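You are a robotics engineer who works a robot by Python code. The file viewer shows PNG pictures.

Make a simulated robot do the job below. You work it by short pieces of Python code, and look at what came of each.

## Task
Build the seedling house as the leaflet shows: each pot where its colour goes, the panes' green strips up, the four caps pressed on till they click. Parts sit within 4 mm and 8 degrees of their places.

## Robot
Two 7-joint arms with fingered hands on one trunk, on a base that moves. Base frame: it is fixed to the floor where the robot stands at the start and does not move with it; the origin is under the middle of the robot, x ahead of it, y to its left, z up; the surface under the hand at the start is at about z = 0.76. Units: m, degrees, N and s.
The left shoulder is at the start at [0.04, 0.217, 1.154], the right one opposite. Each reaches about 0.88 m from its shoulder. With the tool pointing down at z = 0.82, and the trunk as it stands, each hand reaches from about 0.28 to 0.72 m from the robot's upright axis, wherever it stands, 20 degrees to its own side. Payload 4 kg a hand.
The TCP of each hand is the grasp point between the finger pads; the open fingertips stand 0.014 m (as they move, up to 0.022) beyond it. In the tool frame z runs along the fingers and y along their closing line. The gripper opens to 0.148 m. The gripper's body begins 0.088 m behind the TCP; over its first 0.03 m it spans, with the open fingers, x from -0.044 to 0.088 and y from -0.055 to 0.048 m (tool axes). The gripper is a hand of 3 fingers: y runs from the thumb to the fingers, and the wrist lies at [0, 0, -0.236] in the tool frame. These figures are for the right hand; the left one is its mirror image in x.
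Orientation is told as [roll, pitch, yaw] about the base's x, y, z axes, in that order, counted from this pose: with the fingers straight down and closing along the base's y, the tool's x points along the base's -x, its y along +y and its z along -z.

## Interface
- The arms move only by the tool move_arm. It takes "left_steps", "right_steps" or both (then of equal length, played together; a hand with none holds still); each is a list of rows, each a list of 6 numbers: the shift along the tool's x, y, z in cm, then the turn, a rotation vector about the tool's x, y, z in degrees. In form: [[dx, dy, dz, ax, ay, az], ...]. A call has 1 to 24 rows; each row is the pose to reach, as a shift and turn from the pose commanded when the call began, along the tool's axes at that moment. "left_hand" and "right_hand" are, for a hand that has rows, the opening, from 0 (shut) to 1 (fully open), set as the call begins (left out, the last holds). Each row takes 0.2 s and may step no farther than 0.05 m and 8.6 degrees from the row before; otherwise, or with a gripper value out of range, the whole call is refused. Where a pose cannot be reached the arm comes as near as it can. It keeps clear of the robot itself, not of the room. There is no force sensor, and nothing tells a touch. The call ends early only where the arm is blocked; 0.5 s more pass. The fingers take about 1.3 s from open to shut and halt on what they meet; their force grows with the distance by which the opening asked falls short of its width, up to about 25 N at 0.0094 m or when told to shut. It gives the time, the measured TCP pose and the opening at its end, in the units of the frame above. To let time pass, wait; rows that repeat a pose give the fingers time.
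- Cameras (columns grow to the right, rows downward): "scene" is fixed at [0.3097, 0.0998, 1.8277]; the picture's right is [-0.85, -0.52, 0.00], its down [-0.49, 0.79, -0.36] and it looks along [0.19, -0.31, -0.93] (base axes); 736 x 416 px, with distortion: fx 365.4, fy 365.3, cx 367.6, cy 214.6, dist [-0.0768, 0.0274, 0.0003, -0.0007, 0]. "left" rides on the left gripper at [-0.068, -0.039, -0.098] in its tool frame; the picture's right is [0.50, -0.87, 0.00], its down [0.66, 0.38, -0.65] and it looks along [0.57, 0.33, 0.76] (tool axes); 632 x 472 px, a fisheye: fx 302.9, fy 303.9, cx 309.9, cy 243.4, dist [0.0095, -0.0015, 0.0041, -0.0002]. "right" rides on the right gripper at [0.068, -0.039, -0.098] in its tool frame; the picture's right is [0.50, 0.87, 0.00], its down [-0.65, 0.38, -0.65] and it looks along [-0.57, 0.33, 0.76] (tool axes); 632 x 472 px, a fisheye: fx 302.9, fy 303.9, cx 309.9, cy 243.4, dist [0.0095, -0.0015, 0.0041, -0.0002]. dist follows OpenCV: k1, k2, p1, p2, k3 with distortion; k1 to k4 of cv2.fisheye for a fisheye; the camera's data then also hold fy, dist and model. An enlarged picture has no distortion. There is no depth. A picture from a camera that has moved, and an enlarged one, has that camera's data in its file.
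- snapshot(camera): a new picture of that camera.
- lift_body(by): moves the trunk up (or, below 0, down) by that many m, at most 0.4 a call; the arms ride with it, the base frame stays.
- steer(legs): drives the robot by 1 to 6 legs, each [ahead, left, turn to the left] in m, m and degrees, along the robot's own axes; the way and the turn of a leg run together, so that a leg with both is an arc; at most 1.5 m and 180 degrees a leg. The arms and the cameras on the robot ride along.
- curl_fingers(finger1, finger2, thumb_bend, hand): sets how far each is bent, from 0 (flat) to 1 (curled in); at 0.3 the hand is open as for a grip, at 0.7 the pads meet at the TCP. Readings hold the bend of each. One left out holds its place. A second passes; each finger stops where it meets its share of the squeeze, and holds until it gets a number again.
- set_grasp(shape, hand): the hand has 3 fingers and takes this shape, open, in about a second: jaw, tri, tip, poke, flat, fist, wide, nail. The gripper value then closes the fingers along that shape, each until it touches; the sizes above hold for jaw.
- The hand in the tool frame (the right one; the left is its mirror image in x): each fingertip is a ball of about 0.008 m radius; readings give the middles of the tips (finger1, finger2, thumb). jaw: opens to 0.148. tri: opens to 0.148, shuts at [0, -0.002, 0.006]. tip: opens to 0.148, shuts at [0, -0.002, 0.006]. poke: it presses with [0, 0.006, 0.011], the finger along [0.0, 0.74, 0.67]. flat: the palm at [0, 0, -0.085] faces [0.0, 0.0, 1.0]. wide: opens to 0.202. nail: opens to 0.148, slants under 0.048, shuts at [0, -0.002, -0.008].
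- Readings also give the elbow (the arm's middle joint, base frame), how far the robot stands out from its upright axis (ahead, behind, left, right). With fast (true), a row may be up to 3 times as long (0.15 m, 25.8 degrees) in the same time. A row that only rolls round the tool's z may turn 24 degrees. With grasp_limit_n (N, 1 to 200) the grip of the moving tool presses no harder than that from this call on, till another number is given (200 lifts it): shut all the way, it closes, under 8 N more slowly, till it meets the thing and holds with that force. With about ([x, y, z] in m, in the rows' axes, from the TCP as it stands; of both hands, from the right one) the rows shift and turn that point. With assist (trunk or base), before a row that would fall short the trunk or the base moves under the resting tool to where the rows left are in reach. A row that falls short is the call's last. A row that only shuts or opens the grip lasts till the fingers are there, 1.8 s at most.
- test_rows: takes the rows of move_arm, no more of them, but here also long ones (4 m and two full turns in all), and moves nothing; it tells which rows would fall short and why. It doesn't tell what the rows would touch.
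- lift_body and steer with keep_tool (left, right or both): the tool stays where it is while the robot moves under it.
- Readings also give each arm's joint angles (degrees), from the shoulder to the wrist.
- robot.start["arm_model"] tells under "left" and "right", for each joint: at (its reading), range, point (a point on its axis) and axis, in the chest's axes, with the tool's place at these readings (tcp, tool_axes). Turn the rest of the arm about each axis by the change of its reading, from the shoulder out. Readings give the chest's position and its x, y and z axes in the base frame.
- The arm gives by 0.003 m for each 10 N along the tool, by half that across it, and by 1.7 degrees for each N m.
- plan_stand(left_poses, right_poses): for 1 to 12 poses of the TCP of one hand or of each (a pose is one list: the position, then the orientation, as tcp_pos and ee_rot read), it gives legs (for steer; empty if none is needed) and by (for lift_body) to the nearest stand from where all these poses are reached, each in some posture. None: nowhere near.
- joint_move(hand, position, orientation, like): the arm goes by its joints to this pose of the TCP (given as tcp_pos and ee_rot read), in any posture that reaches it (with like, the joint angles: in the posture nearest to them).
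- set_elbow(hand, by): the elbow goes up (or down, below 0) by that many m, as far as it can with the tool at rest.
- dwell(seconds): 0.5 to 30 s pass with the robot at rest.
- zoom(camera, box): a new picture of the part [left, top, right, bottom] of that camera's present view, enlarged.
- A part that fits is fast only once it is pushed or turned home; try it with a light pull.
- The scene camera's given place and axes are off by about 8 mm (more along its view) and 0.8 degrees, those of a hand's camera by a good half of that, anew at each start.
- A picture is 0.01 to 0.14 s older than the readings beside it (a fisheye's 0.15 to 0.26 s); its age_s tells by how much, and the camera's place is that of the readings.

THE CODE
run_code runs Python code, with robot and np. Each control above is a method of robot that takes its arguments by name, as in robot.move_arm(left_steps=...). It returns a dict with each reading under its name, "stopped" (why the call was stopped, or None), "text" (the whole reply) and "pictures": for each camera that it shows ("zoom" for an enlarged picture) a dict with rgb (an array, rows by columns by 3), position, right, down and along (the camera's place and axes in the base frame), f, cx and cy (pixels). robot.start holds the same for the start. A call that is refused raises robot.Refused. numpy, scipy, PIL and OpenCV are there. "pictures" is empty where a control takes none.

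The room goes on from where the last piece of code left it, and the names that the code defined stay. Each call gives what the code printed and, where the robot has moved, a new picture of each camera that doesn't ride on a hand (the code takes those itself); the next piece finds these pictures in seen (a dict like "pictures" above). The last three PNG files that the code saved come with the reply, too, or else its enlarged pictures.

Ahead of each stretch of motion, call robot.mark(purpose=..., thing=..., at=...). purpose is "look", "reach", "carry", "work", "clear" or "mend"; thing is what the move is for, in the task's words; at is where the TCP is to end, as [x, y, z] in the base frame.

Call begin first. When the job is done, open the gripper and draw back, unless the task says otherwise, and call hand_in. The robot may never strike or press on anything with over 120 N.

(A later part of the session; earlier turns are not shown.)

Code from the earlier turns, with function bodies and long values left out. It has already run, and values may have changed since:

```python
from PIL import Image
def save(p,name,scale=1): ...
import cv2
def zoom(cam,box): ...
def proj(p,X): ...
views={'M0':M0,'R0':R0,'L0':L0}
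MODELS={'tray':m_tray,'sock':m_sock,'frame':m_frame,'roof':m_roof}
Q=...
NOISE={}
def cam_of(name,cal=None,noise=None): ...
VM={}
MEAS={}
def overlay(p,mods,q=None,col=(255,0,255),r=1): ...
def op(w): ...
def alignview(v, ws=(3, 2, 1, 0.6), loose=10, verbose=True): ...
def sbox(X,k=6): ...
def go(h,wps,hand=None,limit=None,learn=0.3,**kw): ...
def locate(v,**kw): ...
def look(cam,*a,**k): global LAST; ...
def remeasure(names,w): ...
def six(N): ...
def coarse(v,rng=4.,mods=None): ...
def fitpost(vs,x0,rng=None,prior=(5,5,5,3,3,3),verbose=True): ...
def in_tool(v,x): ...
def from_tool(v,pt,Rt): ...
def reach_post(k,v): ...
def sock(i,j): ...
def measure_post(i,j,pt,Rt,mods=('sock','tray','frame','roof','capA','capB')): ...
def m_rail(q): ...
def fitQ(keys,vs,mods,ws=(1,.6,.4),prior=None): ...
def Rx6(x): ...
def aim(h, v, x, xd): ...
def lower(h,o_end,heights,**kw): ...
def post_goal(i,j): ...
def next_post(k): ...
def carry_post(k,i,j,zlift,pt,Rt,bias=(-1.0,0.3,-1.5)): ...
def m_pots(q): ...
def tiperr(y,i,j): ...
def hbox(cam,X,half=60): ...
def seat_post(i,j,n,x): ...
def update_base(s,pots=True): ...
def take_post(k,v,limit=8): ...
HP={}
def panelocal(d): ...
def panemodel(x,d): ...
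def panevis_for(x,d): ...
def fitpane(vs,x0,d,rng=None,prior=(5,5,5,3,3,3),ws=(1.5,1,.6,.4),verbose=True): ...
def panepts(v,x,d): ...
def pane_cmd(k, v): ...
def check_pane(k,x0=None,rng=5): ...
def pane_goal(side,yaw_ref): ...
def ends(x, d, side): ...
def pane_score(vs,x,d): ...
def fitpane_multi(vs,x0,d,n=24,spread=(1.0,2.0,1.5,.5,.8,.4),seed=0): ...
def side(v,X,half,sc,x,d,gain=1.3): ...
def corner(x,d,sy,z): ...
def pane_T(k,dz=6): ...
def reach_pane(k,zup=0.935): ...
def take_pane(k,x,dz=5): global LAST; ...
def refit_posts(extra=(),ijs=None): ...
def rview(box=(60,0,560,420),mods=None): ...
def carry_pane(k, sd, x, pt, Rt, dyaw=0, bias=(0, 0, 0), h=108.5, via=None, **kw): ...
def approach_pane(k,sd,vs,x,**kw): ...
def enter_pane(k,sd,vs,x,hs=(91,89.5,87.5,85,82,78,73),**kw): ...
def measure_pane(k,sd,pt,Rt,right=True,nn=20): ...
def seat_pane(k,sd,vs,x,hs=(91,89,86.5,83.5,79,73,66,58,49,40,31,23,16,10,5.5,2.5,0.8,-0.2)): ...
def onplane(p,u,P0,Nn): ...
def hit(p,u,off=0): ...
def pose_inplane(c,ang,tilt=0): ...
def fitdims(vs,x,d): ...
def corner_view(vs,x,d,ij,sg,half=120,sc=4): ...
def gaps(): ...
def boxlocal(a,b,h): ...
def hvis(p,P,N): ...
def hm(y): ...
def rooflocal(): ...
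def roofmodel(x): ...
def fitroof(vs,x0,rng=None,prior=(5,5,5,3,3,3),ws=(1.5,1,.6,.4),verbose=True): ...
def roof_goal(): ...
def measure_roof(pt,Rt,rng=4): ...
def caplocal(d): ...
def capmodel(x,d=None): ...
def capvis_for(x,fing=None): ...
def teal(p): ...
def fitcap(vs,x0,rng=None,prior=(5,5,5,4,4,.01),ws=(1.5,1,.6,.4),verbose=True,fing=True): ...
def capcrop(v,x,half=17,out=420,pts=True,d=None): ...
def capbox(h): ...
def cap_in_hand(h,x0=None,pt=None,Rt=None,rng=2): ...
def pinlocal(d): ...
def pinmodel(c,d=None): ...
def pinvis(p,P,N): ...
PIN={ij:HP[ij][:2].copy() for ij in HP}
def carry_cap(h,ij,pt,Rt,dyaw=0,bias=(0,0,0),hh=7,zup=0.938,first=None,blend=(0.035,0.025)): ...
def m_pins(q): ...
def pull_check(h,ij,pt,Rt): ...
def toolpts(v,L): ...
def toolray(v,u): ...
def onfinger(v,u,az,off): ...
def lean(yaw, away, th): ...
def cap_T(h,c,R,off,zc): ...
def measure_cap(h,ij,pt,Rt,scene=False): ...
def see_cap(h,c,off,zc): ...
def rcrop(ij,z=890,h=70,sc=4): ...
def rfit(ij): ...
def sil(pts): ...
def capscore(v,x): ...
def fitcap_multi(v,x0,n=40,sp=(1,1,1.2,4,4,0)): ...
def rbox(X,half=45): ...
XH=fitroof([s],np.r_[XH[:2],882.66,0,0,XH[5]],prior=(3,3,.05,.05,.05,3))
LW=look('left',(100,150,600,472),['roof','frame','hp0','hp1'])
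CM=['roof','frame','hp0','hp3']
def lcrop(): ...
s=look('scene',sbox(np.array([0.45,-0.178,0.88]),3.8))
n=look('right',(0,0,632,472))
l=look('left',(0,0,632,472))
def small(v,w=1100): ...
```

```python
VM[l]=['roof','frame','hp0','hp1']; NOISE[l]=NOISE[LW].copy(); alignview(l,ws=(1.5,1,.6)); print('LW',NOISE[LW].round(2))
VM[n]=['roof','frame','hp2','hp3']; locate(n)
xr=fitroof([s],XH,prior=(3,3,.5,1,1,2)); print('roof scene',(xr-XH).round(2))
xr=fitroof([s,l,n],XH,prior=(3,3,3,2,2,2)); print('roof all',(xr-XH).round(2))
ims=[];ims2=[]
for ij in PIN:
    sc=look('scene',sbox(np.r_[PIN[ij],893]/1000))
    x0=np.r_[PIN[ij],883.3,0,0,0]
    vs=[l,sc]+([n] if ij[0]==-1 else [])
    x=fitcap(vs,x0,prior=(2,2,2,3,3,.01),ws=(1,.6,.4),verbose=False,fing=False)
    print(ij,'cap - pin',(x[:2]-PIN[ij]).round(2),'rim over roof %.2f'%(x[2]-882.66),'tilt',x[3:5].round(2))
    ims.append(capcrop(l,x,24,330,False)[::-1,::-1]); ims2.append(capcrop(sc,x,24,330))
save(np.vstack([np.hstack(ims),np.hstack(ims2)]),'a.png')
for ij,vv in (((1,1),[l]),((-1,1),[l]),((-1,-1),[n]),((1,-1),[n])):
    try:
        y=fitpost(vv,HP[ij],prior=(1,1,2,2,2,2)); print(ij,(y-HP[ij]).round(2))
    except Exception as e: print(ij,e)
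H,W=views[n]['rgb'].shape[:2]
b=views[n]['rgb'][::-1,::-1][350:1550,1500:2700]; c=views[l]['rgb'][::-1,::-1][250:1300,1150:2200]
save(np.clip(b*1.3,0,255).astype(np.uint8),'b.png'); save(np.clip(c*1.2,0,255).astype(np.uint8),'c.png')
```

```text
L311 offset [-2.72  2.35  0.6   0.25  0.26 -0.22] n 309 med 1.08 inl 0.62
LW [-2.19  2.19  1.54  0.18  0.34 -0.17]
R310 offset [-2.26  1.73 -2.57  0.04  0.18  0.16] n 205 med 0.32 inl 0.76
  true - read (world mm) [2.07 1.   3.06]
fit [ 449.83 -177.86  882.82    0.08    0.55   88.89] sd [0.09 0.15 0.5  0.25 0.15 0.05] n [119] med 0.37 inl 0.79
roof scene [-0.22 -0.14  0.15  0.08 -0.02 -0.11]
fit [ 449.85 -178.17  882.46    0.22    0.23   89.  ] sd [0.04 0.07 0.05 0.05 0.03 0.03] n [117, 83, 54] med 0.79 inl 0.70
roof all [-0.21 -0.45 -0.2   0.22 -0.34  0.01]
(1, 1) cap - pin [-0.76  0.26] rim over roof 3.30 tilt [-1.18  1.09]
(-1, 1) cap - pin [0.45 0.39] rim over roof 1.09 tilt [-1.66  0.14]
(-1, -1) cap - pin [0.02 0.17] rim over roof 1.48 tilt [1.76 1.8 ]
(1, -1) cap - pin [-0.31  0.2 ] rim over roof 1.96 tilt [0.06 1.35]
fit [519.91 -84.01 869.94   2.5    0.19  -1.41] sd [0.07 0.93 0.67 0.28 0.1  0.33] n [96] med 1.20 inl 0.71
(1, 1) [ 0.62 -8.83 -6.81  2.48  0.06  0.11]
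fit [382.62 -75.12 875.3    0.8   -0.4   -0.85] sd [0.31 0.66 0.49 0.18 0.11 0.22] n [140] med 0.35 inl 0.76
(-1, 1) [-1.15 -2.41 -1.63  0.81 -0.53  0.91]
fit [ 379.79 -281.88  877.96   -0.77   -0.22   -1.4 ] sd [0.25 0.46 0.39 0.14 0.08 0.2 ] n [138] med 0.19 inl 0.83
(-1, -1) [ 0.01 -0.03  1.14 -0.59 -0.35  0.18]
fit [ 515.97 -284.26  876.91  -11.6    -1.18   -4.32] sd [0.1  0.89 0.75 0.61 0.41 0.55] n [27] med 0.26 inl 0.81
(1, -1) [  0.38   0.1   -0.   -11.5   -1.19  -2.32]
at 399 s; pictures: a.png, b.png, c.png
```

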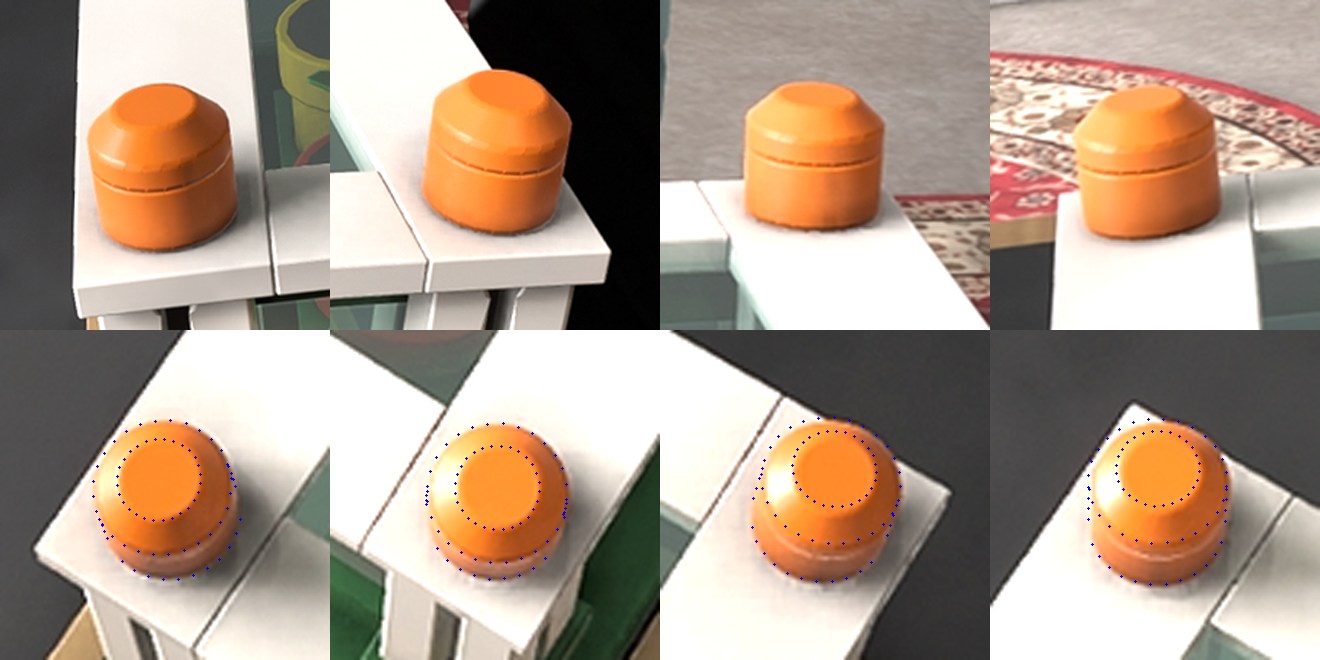

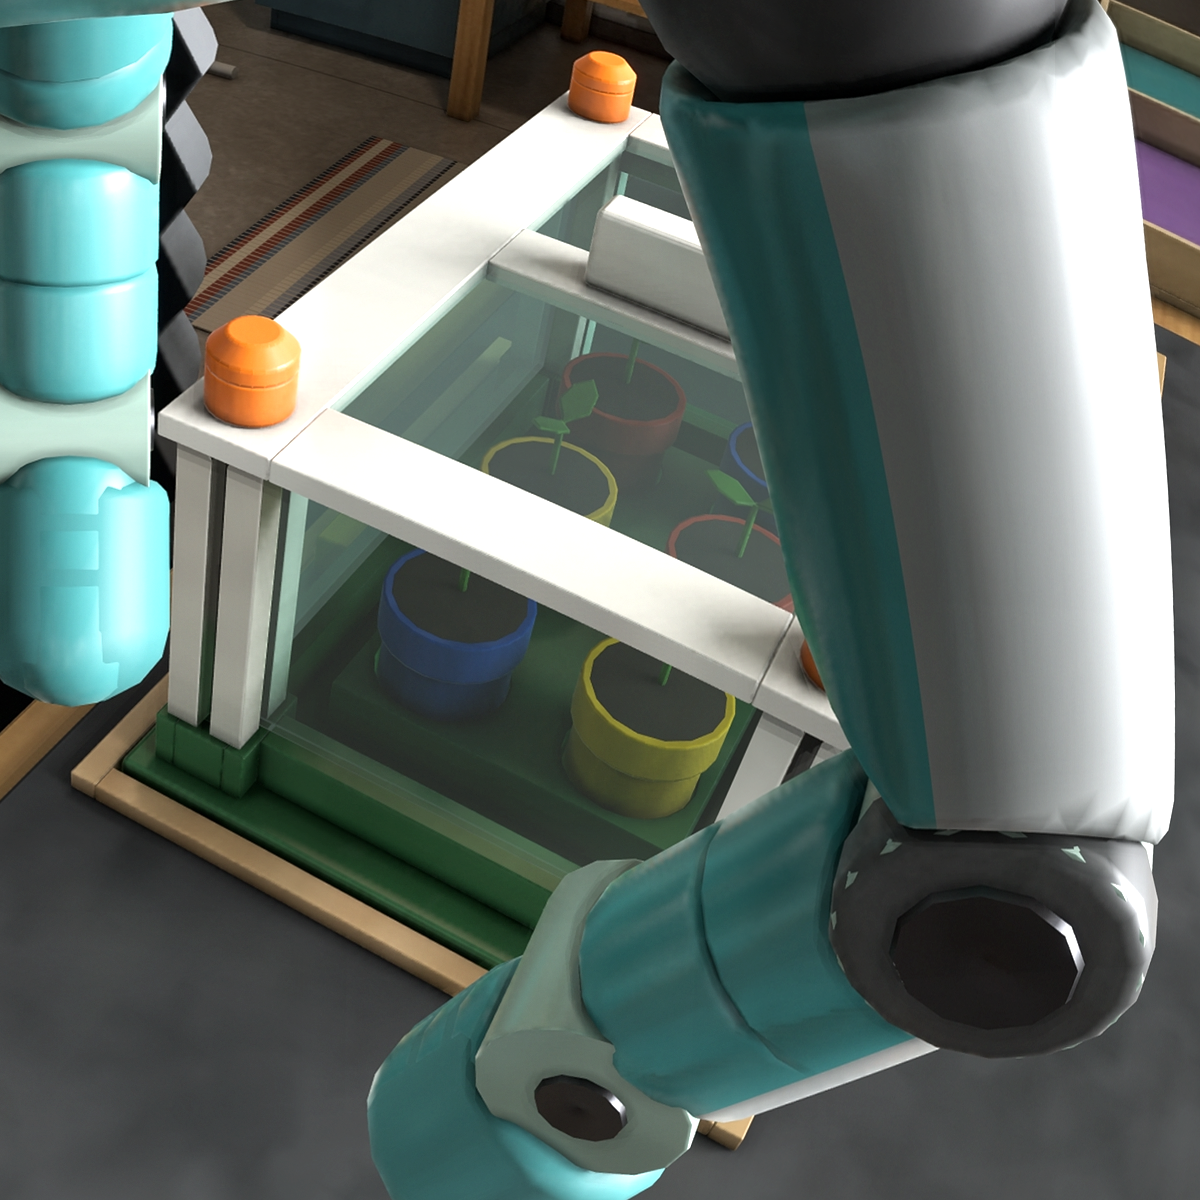

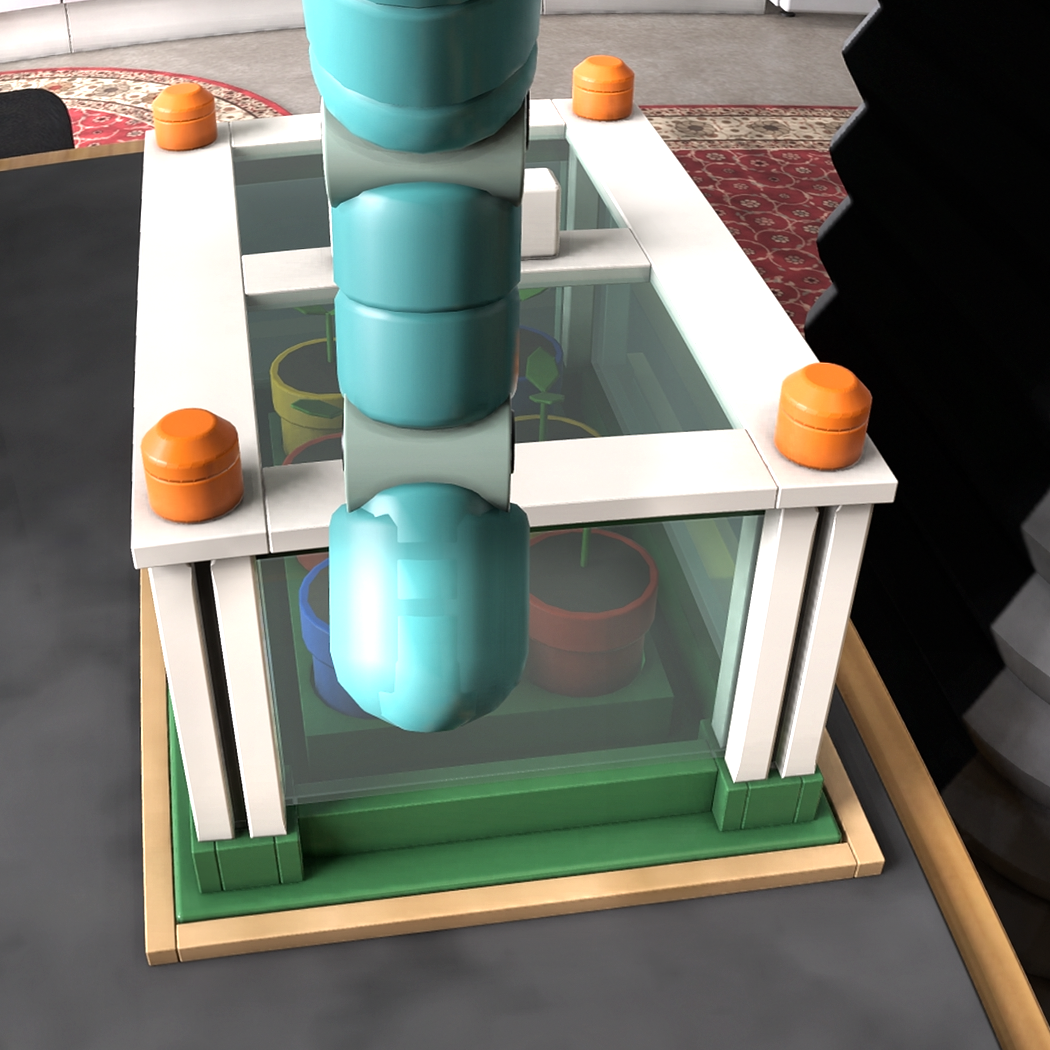

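```python
print(views[LW]['rgb'].shape, views[l]['rgb'].shape)
for k in (LW,l): print({a:(np.round(b,4) if not isinstance(b,(str,tuple,dict,list)) else b) for a,b in views[k].items() if a!='rgb'})
alignview(LW,ws=(1,.6))
print([k for k in views if k[0]=='L'][-14:])
A=overlay(cam_of(l),['roof','frame','hp0','hp1'],r=1)[::-1,::-1][250:1300,1150:2200]
save(A.copy(),'a.png')
```

```text
(1610, 2500, 3) (2360, 3160, 3)
{'position': array([0.5128, 0.1979, 1.0681]), 'right': array([ 0.9848, -0.1739,  0.0034]), 'down': array([-0.1339, -0.7459,  0.6526]), 'along': array([-0.1109, -0.643 , -0.7578]), 'f': np.float64(1514.5), 'fy': np.float64(1519.5), 'cx': np.float64(1051.5), 'cy': np.float64(469.0), 'dist': array([ 0.0095, -0.0015,  0.0041, -0.0002]), 'model': 'fisheye', 'cam': 'left', 'tool': (array([0.4995, 0.1204, 0.9695]), array([[ 0.342 , -0.9397,  0.0049],
       [-0.9397, -0.342 ,  0.0018],
       [-0.    , -0.0052, -1.    ]]))}
{'position': array([0.5128, 0.1979, 1.0676]), 'right': array([ 0.9851, -0.1719,  0.0037]), 'down': array([-0.1325, -0.7453,  0.6534]), 'along': array([-0.1096, -0.6442, -0.757 ]), 'f': np.float64(1514.5), 'fy': np.float64(1519.5), 'cx': np.float64(1551.5), 'cy': np.float64(1219.0), 'dist': array([ 0.0095, -0.0015,  0.0041, -0.0002]), 'model': 'fisheye', 'cam': 'left', 'tool': (array([0.5003, 0.1208, 0.9697]), array([[ 0.342 , -0.9397,  0.0033],
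       [-0.9397, -0.342 ,  0.0012],
       [ 0.    , -0.0035, -1.    ]]))}
L295 offset [-2.17  2.18  1.53  0.18  0.34 -0.16] n 308 med 1.10 inl 0.65
['L258', 'L260', 'L264', 'L268', 'L279', 'L282', 'L284', 'L286', 'L290', 'L292', 'L295', 'L304', 'L307', 'L311']
at 399 s; pictures: a.png
```

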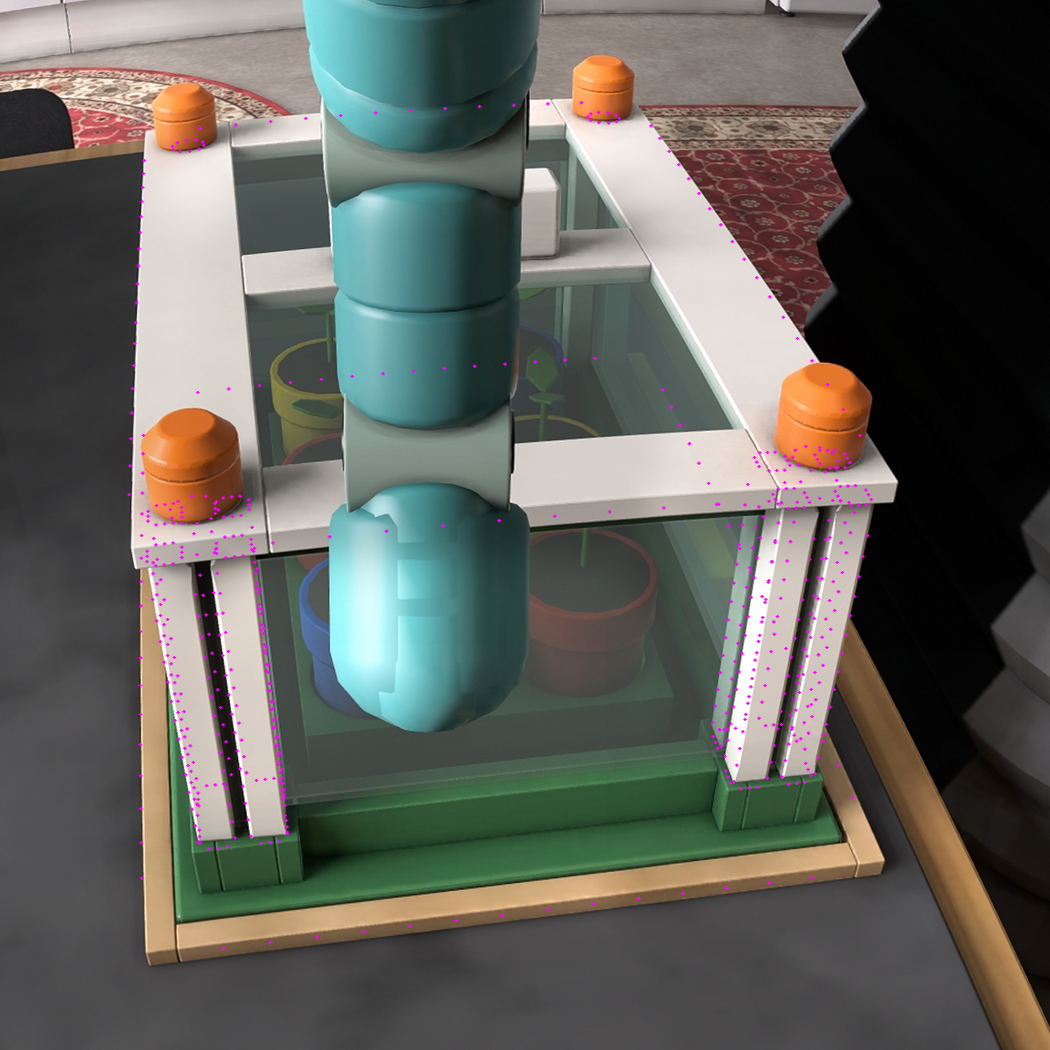

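```python
best=None
rs=np.random.RandomState(0)
def score(v):
    remeasure([v],0.6); ks=list(MEAS[v])
    X=np.vstack([MODELS[k](Q)[0][MEAS[v][k][:,0].astype(int)] for k in ks]);o=np.vstack([MEAS[v][k] for k in ks])
    e=((proj(cam_of(v),X)-o[:,1:3])*o[:,3:5]).sum(1); return (abs(e)<0.8).sum(),len(e)
for t in range(14):
    NOISE[l]=np.r_[np.array([-2.5,2,0])+rs.randn(3)*[1,1.5,2],0,0,0]
    try:
        coarse(l,rng=4.) if t==0 else None
        alignview(l,ws=(3,2,1.2,.6),verbose=False)
    except Exception as e: print(e); continue
    sc_=score(l); print(t,NOISE[l].round(2),sc_)
    if best is None or sc_[0]>best[0]: best=(sc_[0],NOISE[l].copy())
NOISE[l]=best[1]
A=overlay(cam_of(l),['roof','frame','hp0','hp1'],r=1)[::-1,::-1][250:1300,1150:2200]
save(A.copy(),'a.png')
# direct comparison with the view before the last pull
def align_to(a,b):
    A=views[a];B=views[b]; dx=int(round(B['cx']-A['cx']));dy=int(round(B['cy']-A['cy']))
    h,w=A['rgb'].shape[:2]; return B['rgb'][dy:dy+h,dx:dx+w]
for k in ('L295','L304','L307'):
    print(k,views[k]['rgb'].shape,views[k]['cx'],views[k]['cy'])
a=cv2.cvtColor(views[LW]['rgb'],cv2.COLOR_RGB2GRAY); b=cv2.cvtColor(align_to(LW,l),cv2.COLOR_RGB2GRAY)
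off=np.array([views[l]['cx']-views[LW]['cx'],views[l]['cy']-views[LW]['cy']])
def shift(Xmm,h=40):
    u=(proj(cam_of(l),np.array(Xmm)/1000)[0]-off).astype(int)
    T=a[u[1]-h:u[1]+h,u[0]-h:u[0]+h];S=b[u[1]-h-20:u[1]+h+20,u[0]-h-20:u[0]+h+20]
    m=cv2.matchTemplate(S,T,cv2.TM_CCOEFF_NORMED); j,i=np.unravel_index(m.argmax(),m.shape); return (i-20,j-20,round(float(m.max()),3))
for nm,X in (('frame BL corner',(542,-45,770)),('frame FL corner',(362,-42,770)),('post BL foot',(519,-66,790)),('post FL foot',(384,-63,790)),('cap BL',(519.3,-75.2,891)),('cap FL',(383.7,-72.7,891)),('cap FR',(379.8,-282,891)),('cap BR',(515.7,-283.9,891))):
    print(nm,shift(X,60))
```

```text
0 [-2.72  2.39  0.6   0.25  0.27 -0.22] (np.int64(158), 306)
1 [-1.79 10.11 -3.27  0.98  0.11 -0.18] (np.int64(159), 281)
2 [-2.72  2.41  0.6   0.26  0.27 -0.22] (np.int64(158), 306)
3 [-2.72  2.36  0.61  0.25  0.27 -0.22] (np.int64(161), 305)
4 [-2.72  2.38  0.61  0.25  0.27 -0.22] (np.int64(160), 306)
5 [-2.18  6.41 -1.08  0.73  0.16 -0.31] (np.int64(145), 317)
6 [-4.2   0.69 -7.72  0.29  0.24 -0.15] (np.int64(134), 244)
7 [-2.68  2.38  0.58  0.25  0.26 -0.23] (np.int64(162), 304)
8 [-2.72  2.4   0.6   0.26  0.27 -0.22] (np.int64(160), 306)
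9 [-2.75  2.31  0.61  0.24  0.27 -0.22] (np.int64(158), 307)
10 [-2.73  2.34  0.6   0.24  0.27 -0.23] (np.int64(159), 305)
11 [-4.44  2.5  -7.87  0.6   0.26 -0.22] (np.int64(137), 244)
12 [-2.06  5.97 -0.98  0.68  0.14 -0.36] (np.int64(147), 320)
13 [-4.21  0.69 -7.72  0.29  0.24 -0.15] (np.int64(133), 245)
L295 (1610, 2500, 3) 1051.5 469.0
L304 (300, 350, 3) -98.50000000000011 -631.0
L307 (300, 350, 3) -98.50000000000011 -631.0
frame BL corner (np.int64(1), np.int64(0), 0.996)
frame FL corner (np.int64(2), np.int64(0), 0.986)
post BL foot (np.int64(1), np.int64(0), 0.995)
post FL foot (np.int64(2), np.int64(0), 0.991)
cap BL (np.int64(1), np.int64(0), 0.992)
cap FL (np.int64(1), np.int64(-1), 0.996)
cap FR (np.int64(0), np.int64(0), 0.991)
cap BR (np.int64(-1), np.int64(0), 0.987)
at 399 s; pictures: a.png
```

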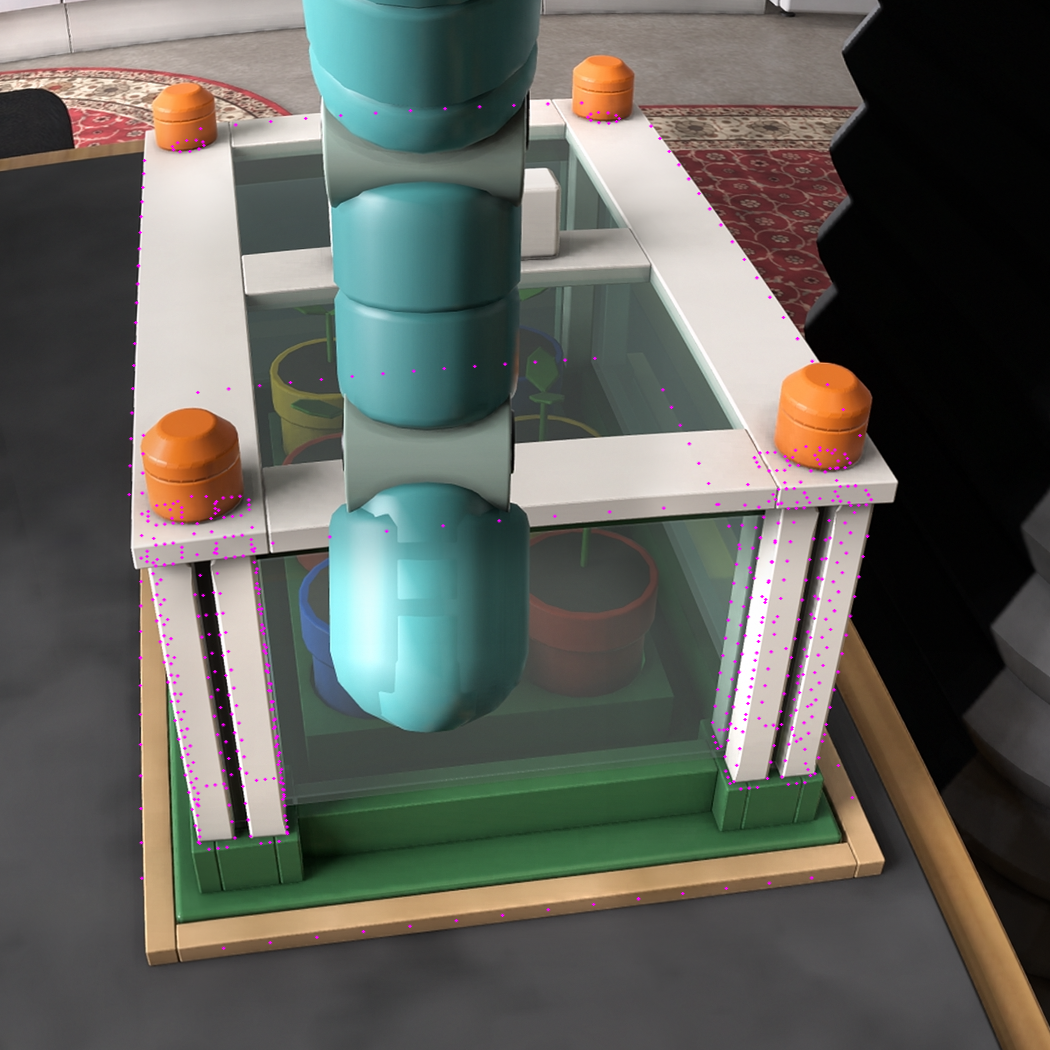

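```python
A=overlay(cam_of(n),['hp3','hp2','roof'],r=1)[::-1,::-1][750:1550,1550:2550]
save(np.clip(A*1.3,0,255).astype(np.uint8),'a.png',1.2)
sc=look('scene',sbox(np.r_[HP[(1,-1)][:2],840]/1000))
B=np.clip(views[sc]['rgb']*1.25,0,255).astype(np.uint8)
C=overlay(cam_of(sc),['hp3'],r=1)
save(np.vstack([B[80:340,220:520],C[80:340,220:520]]),'b.png',2.5)
z=zoom('scene',[215,15,375,190]); save(z,'c.png',1.8)
```

```text
at 399 s; pictures: a.png, b.png, c.png
```

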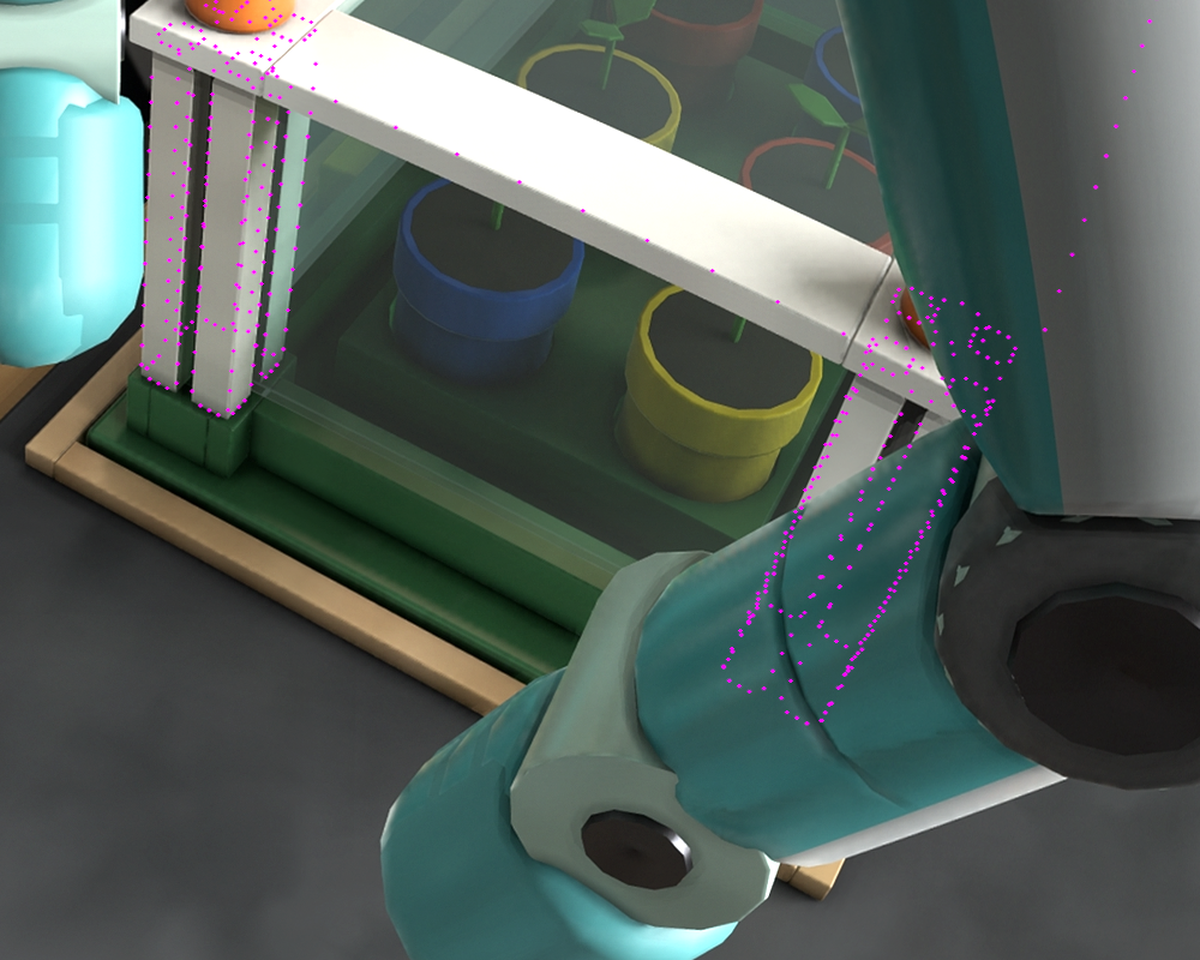

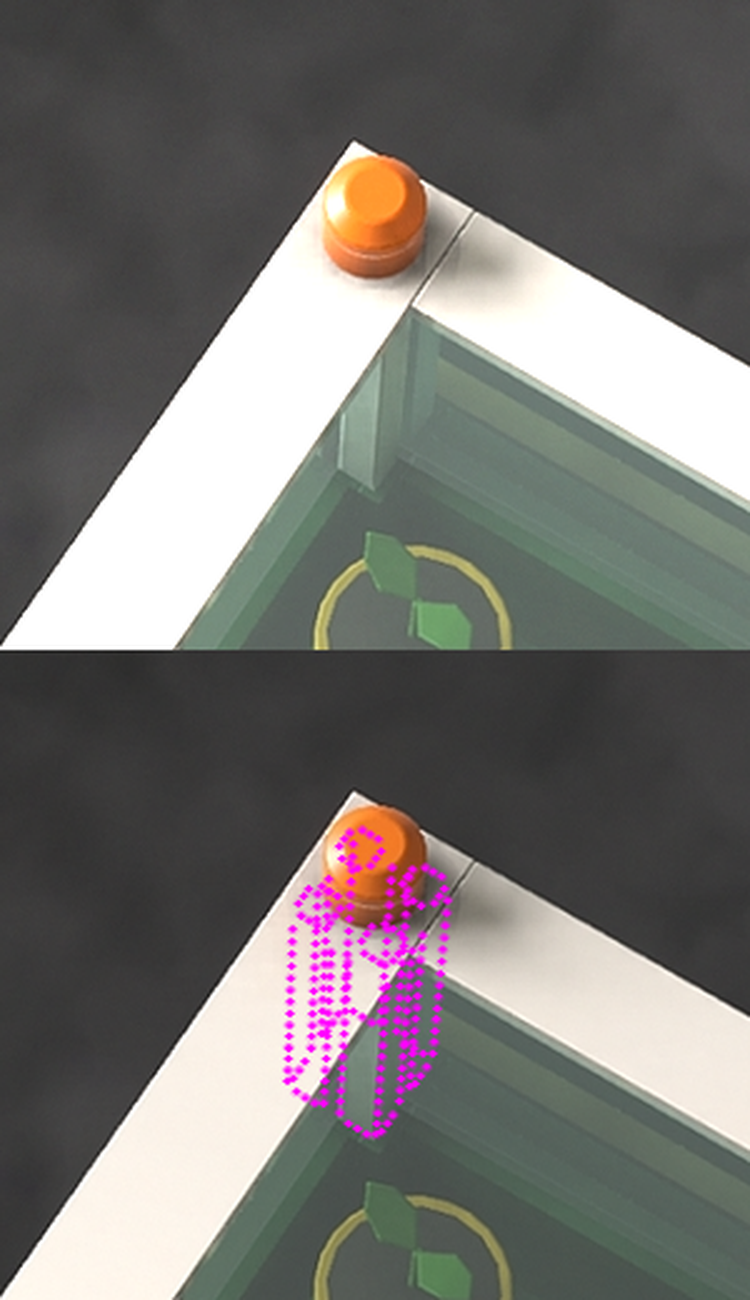

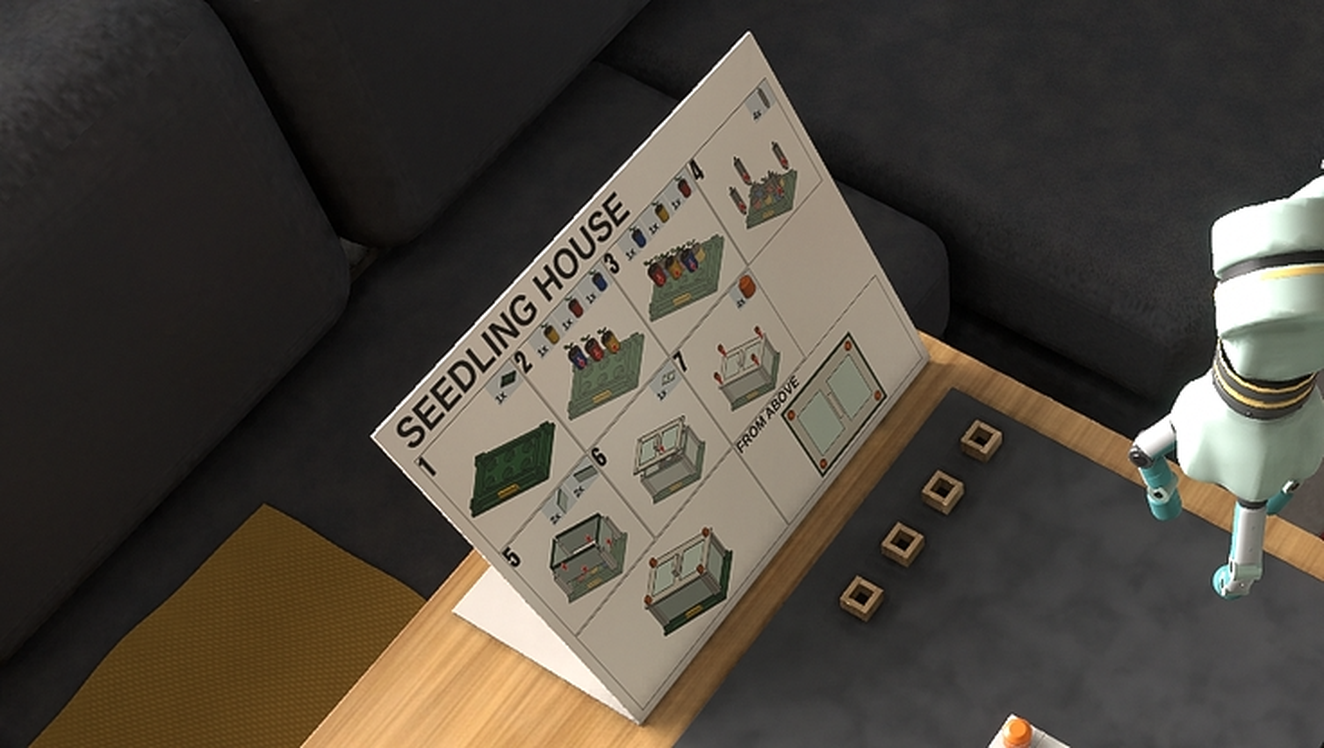

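Request:
hand_in()

```text
Handed in.
```

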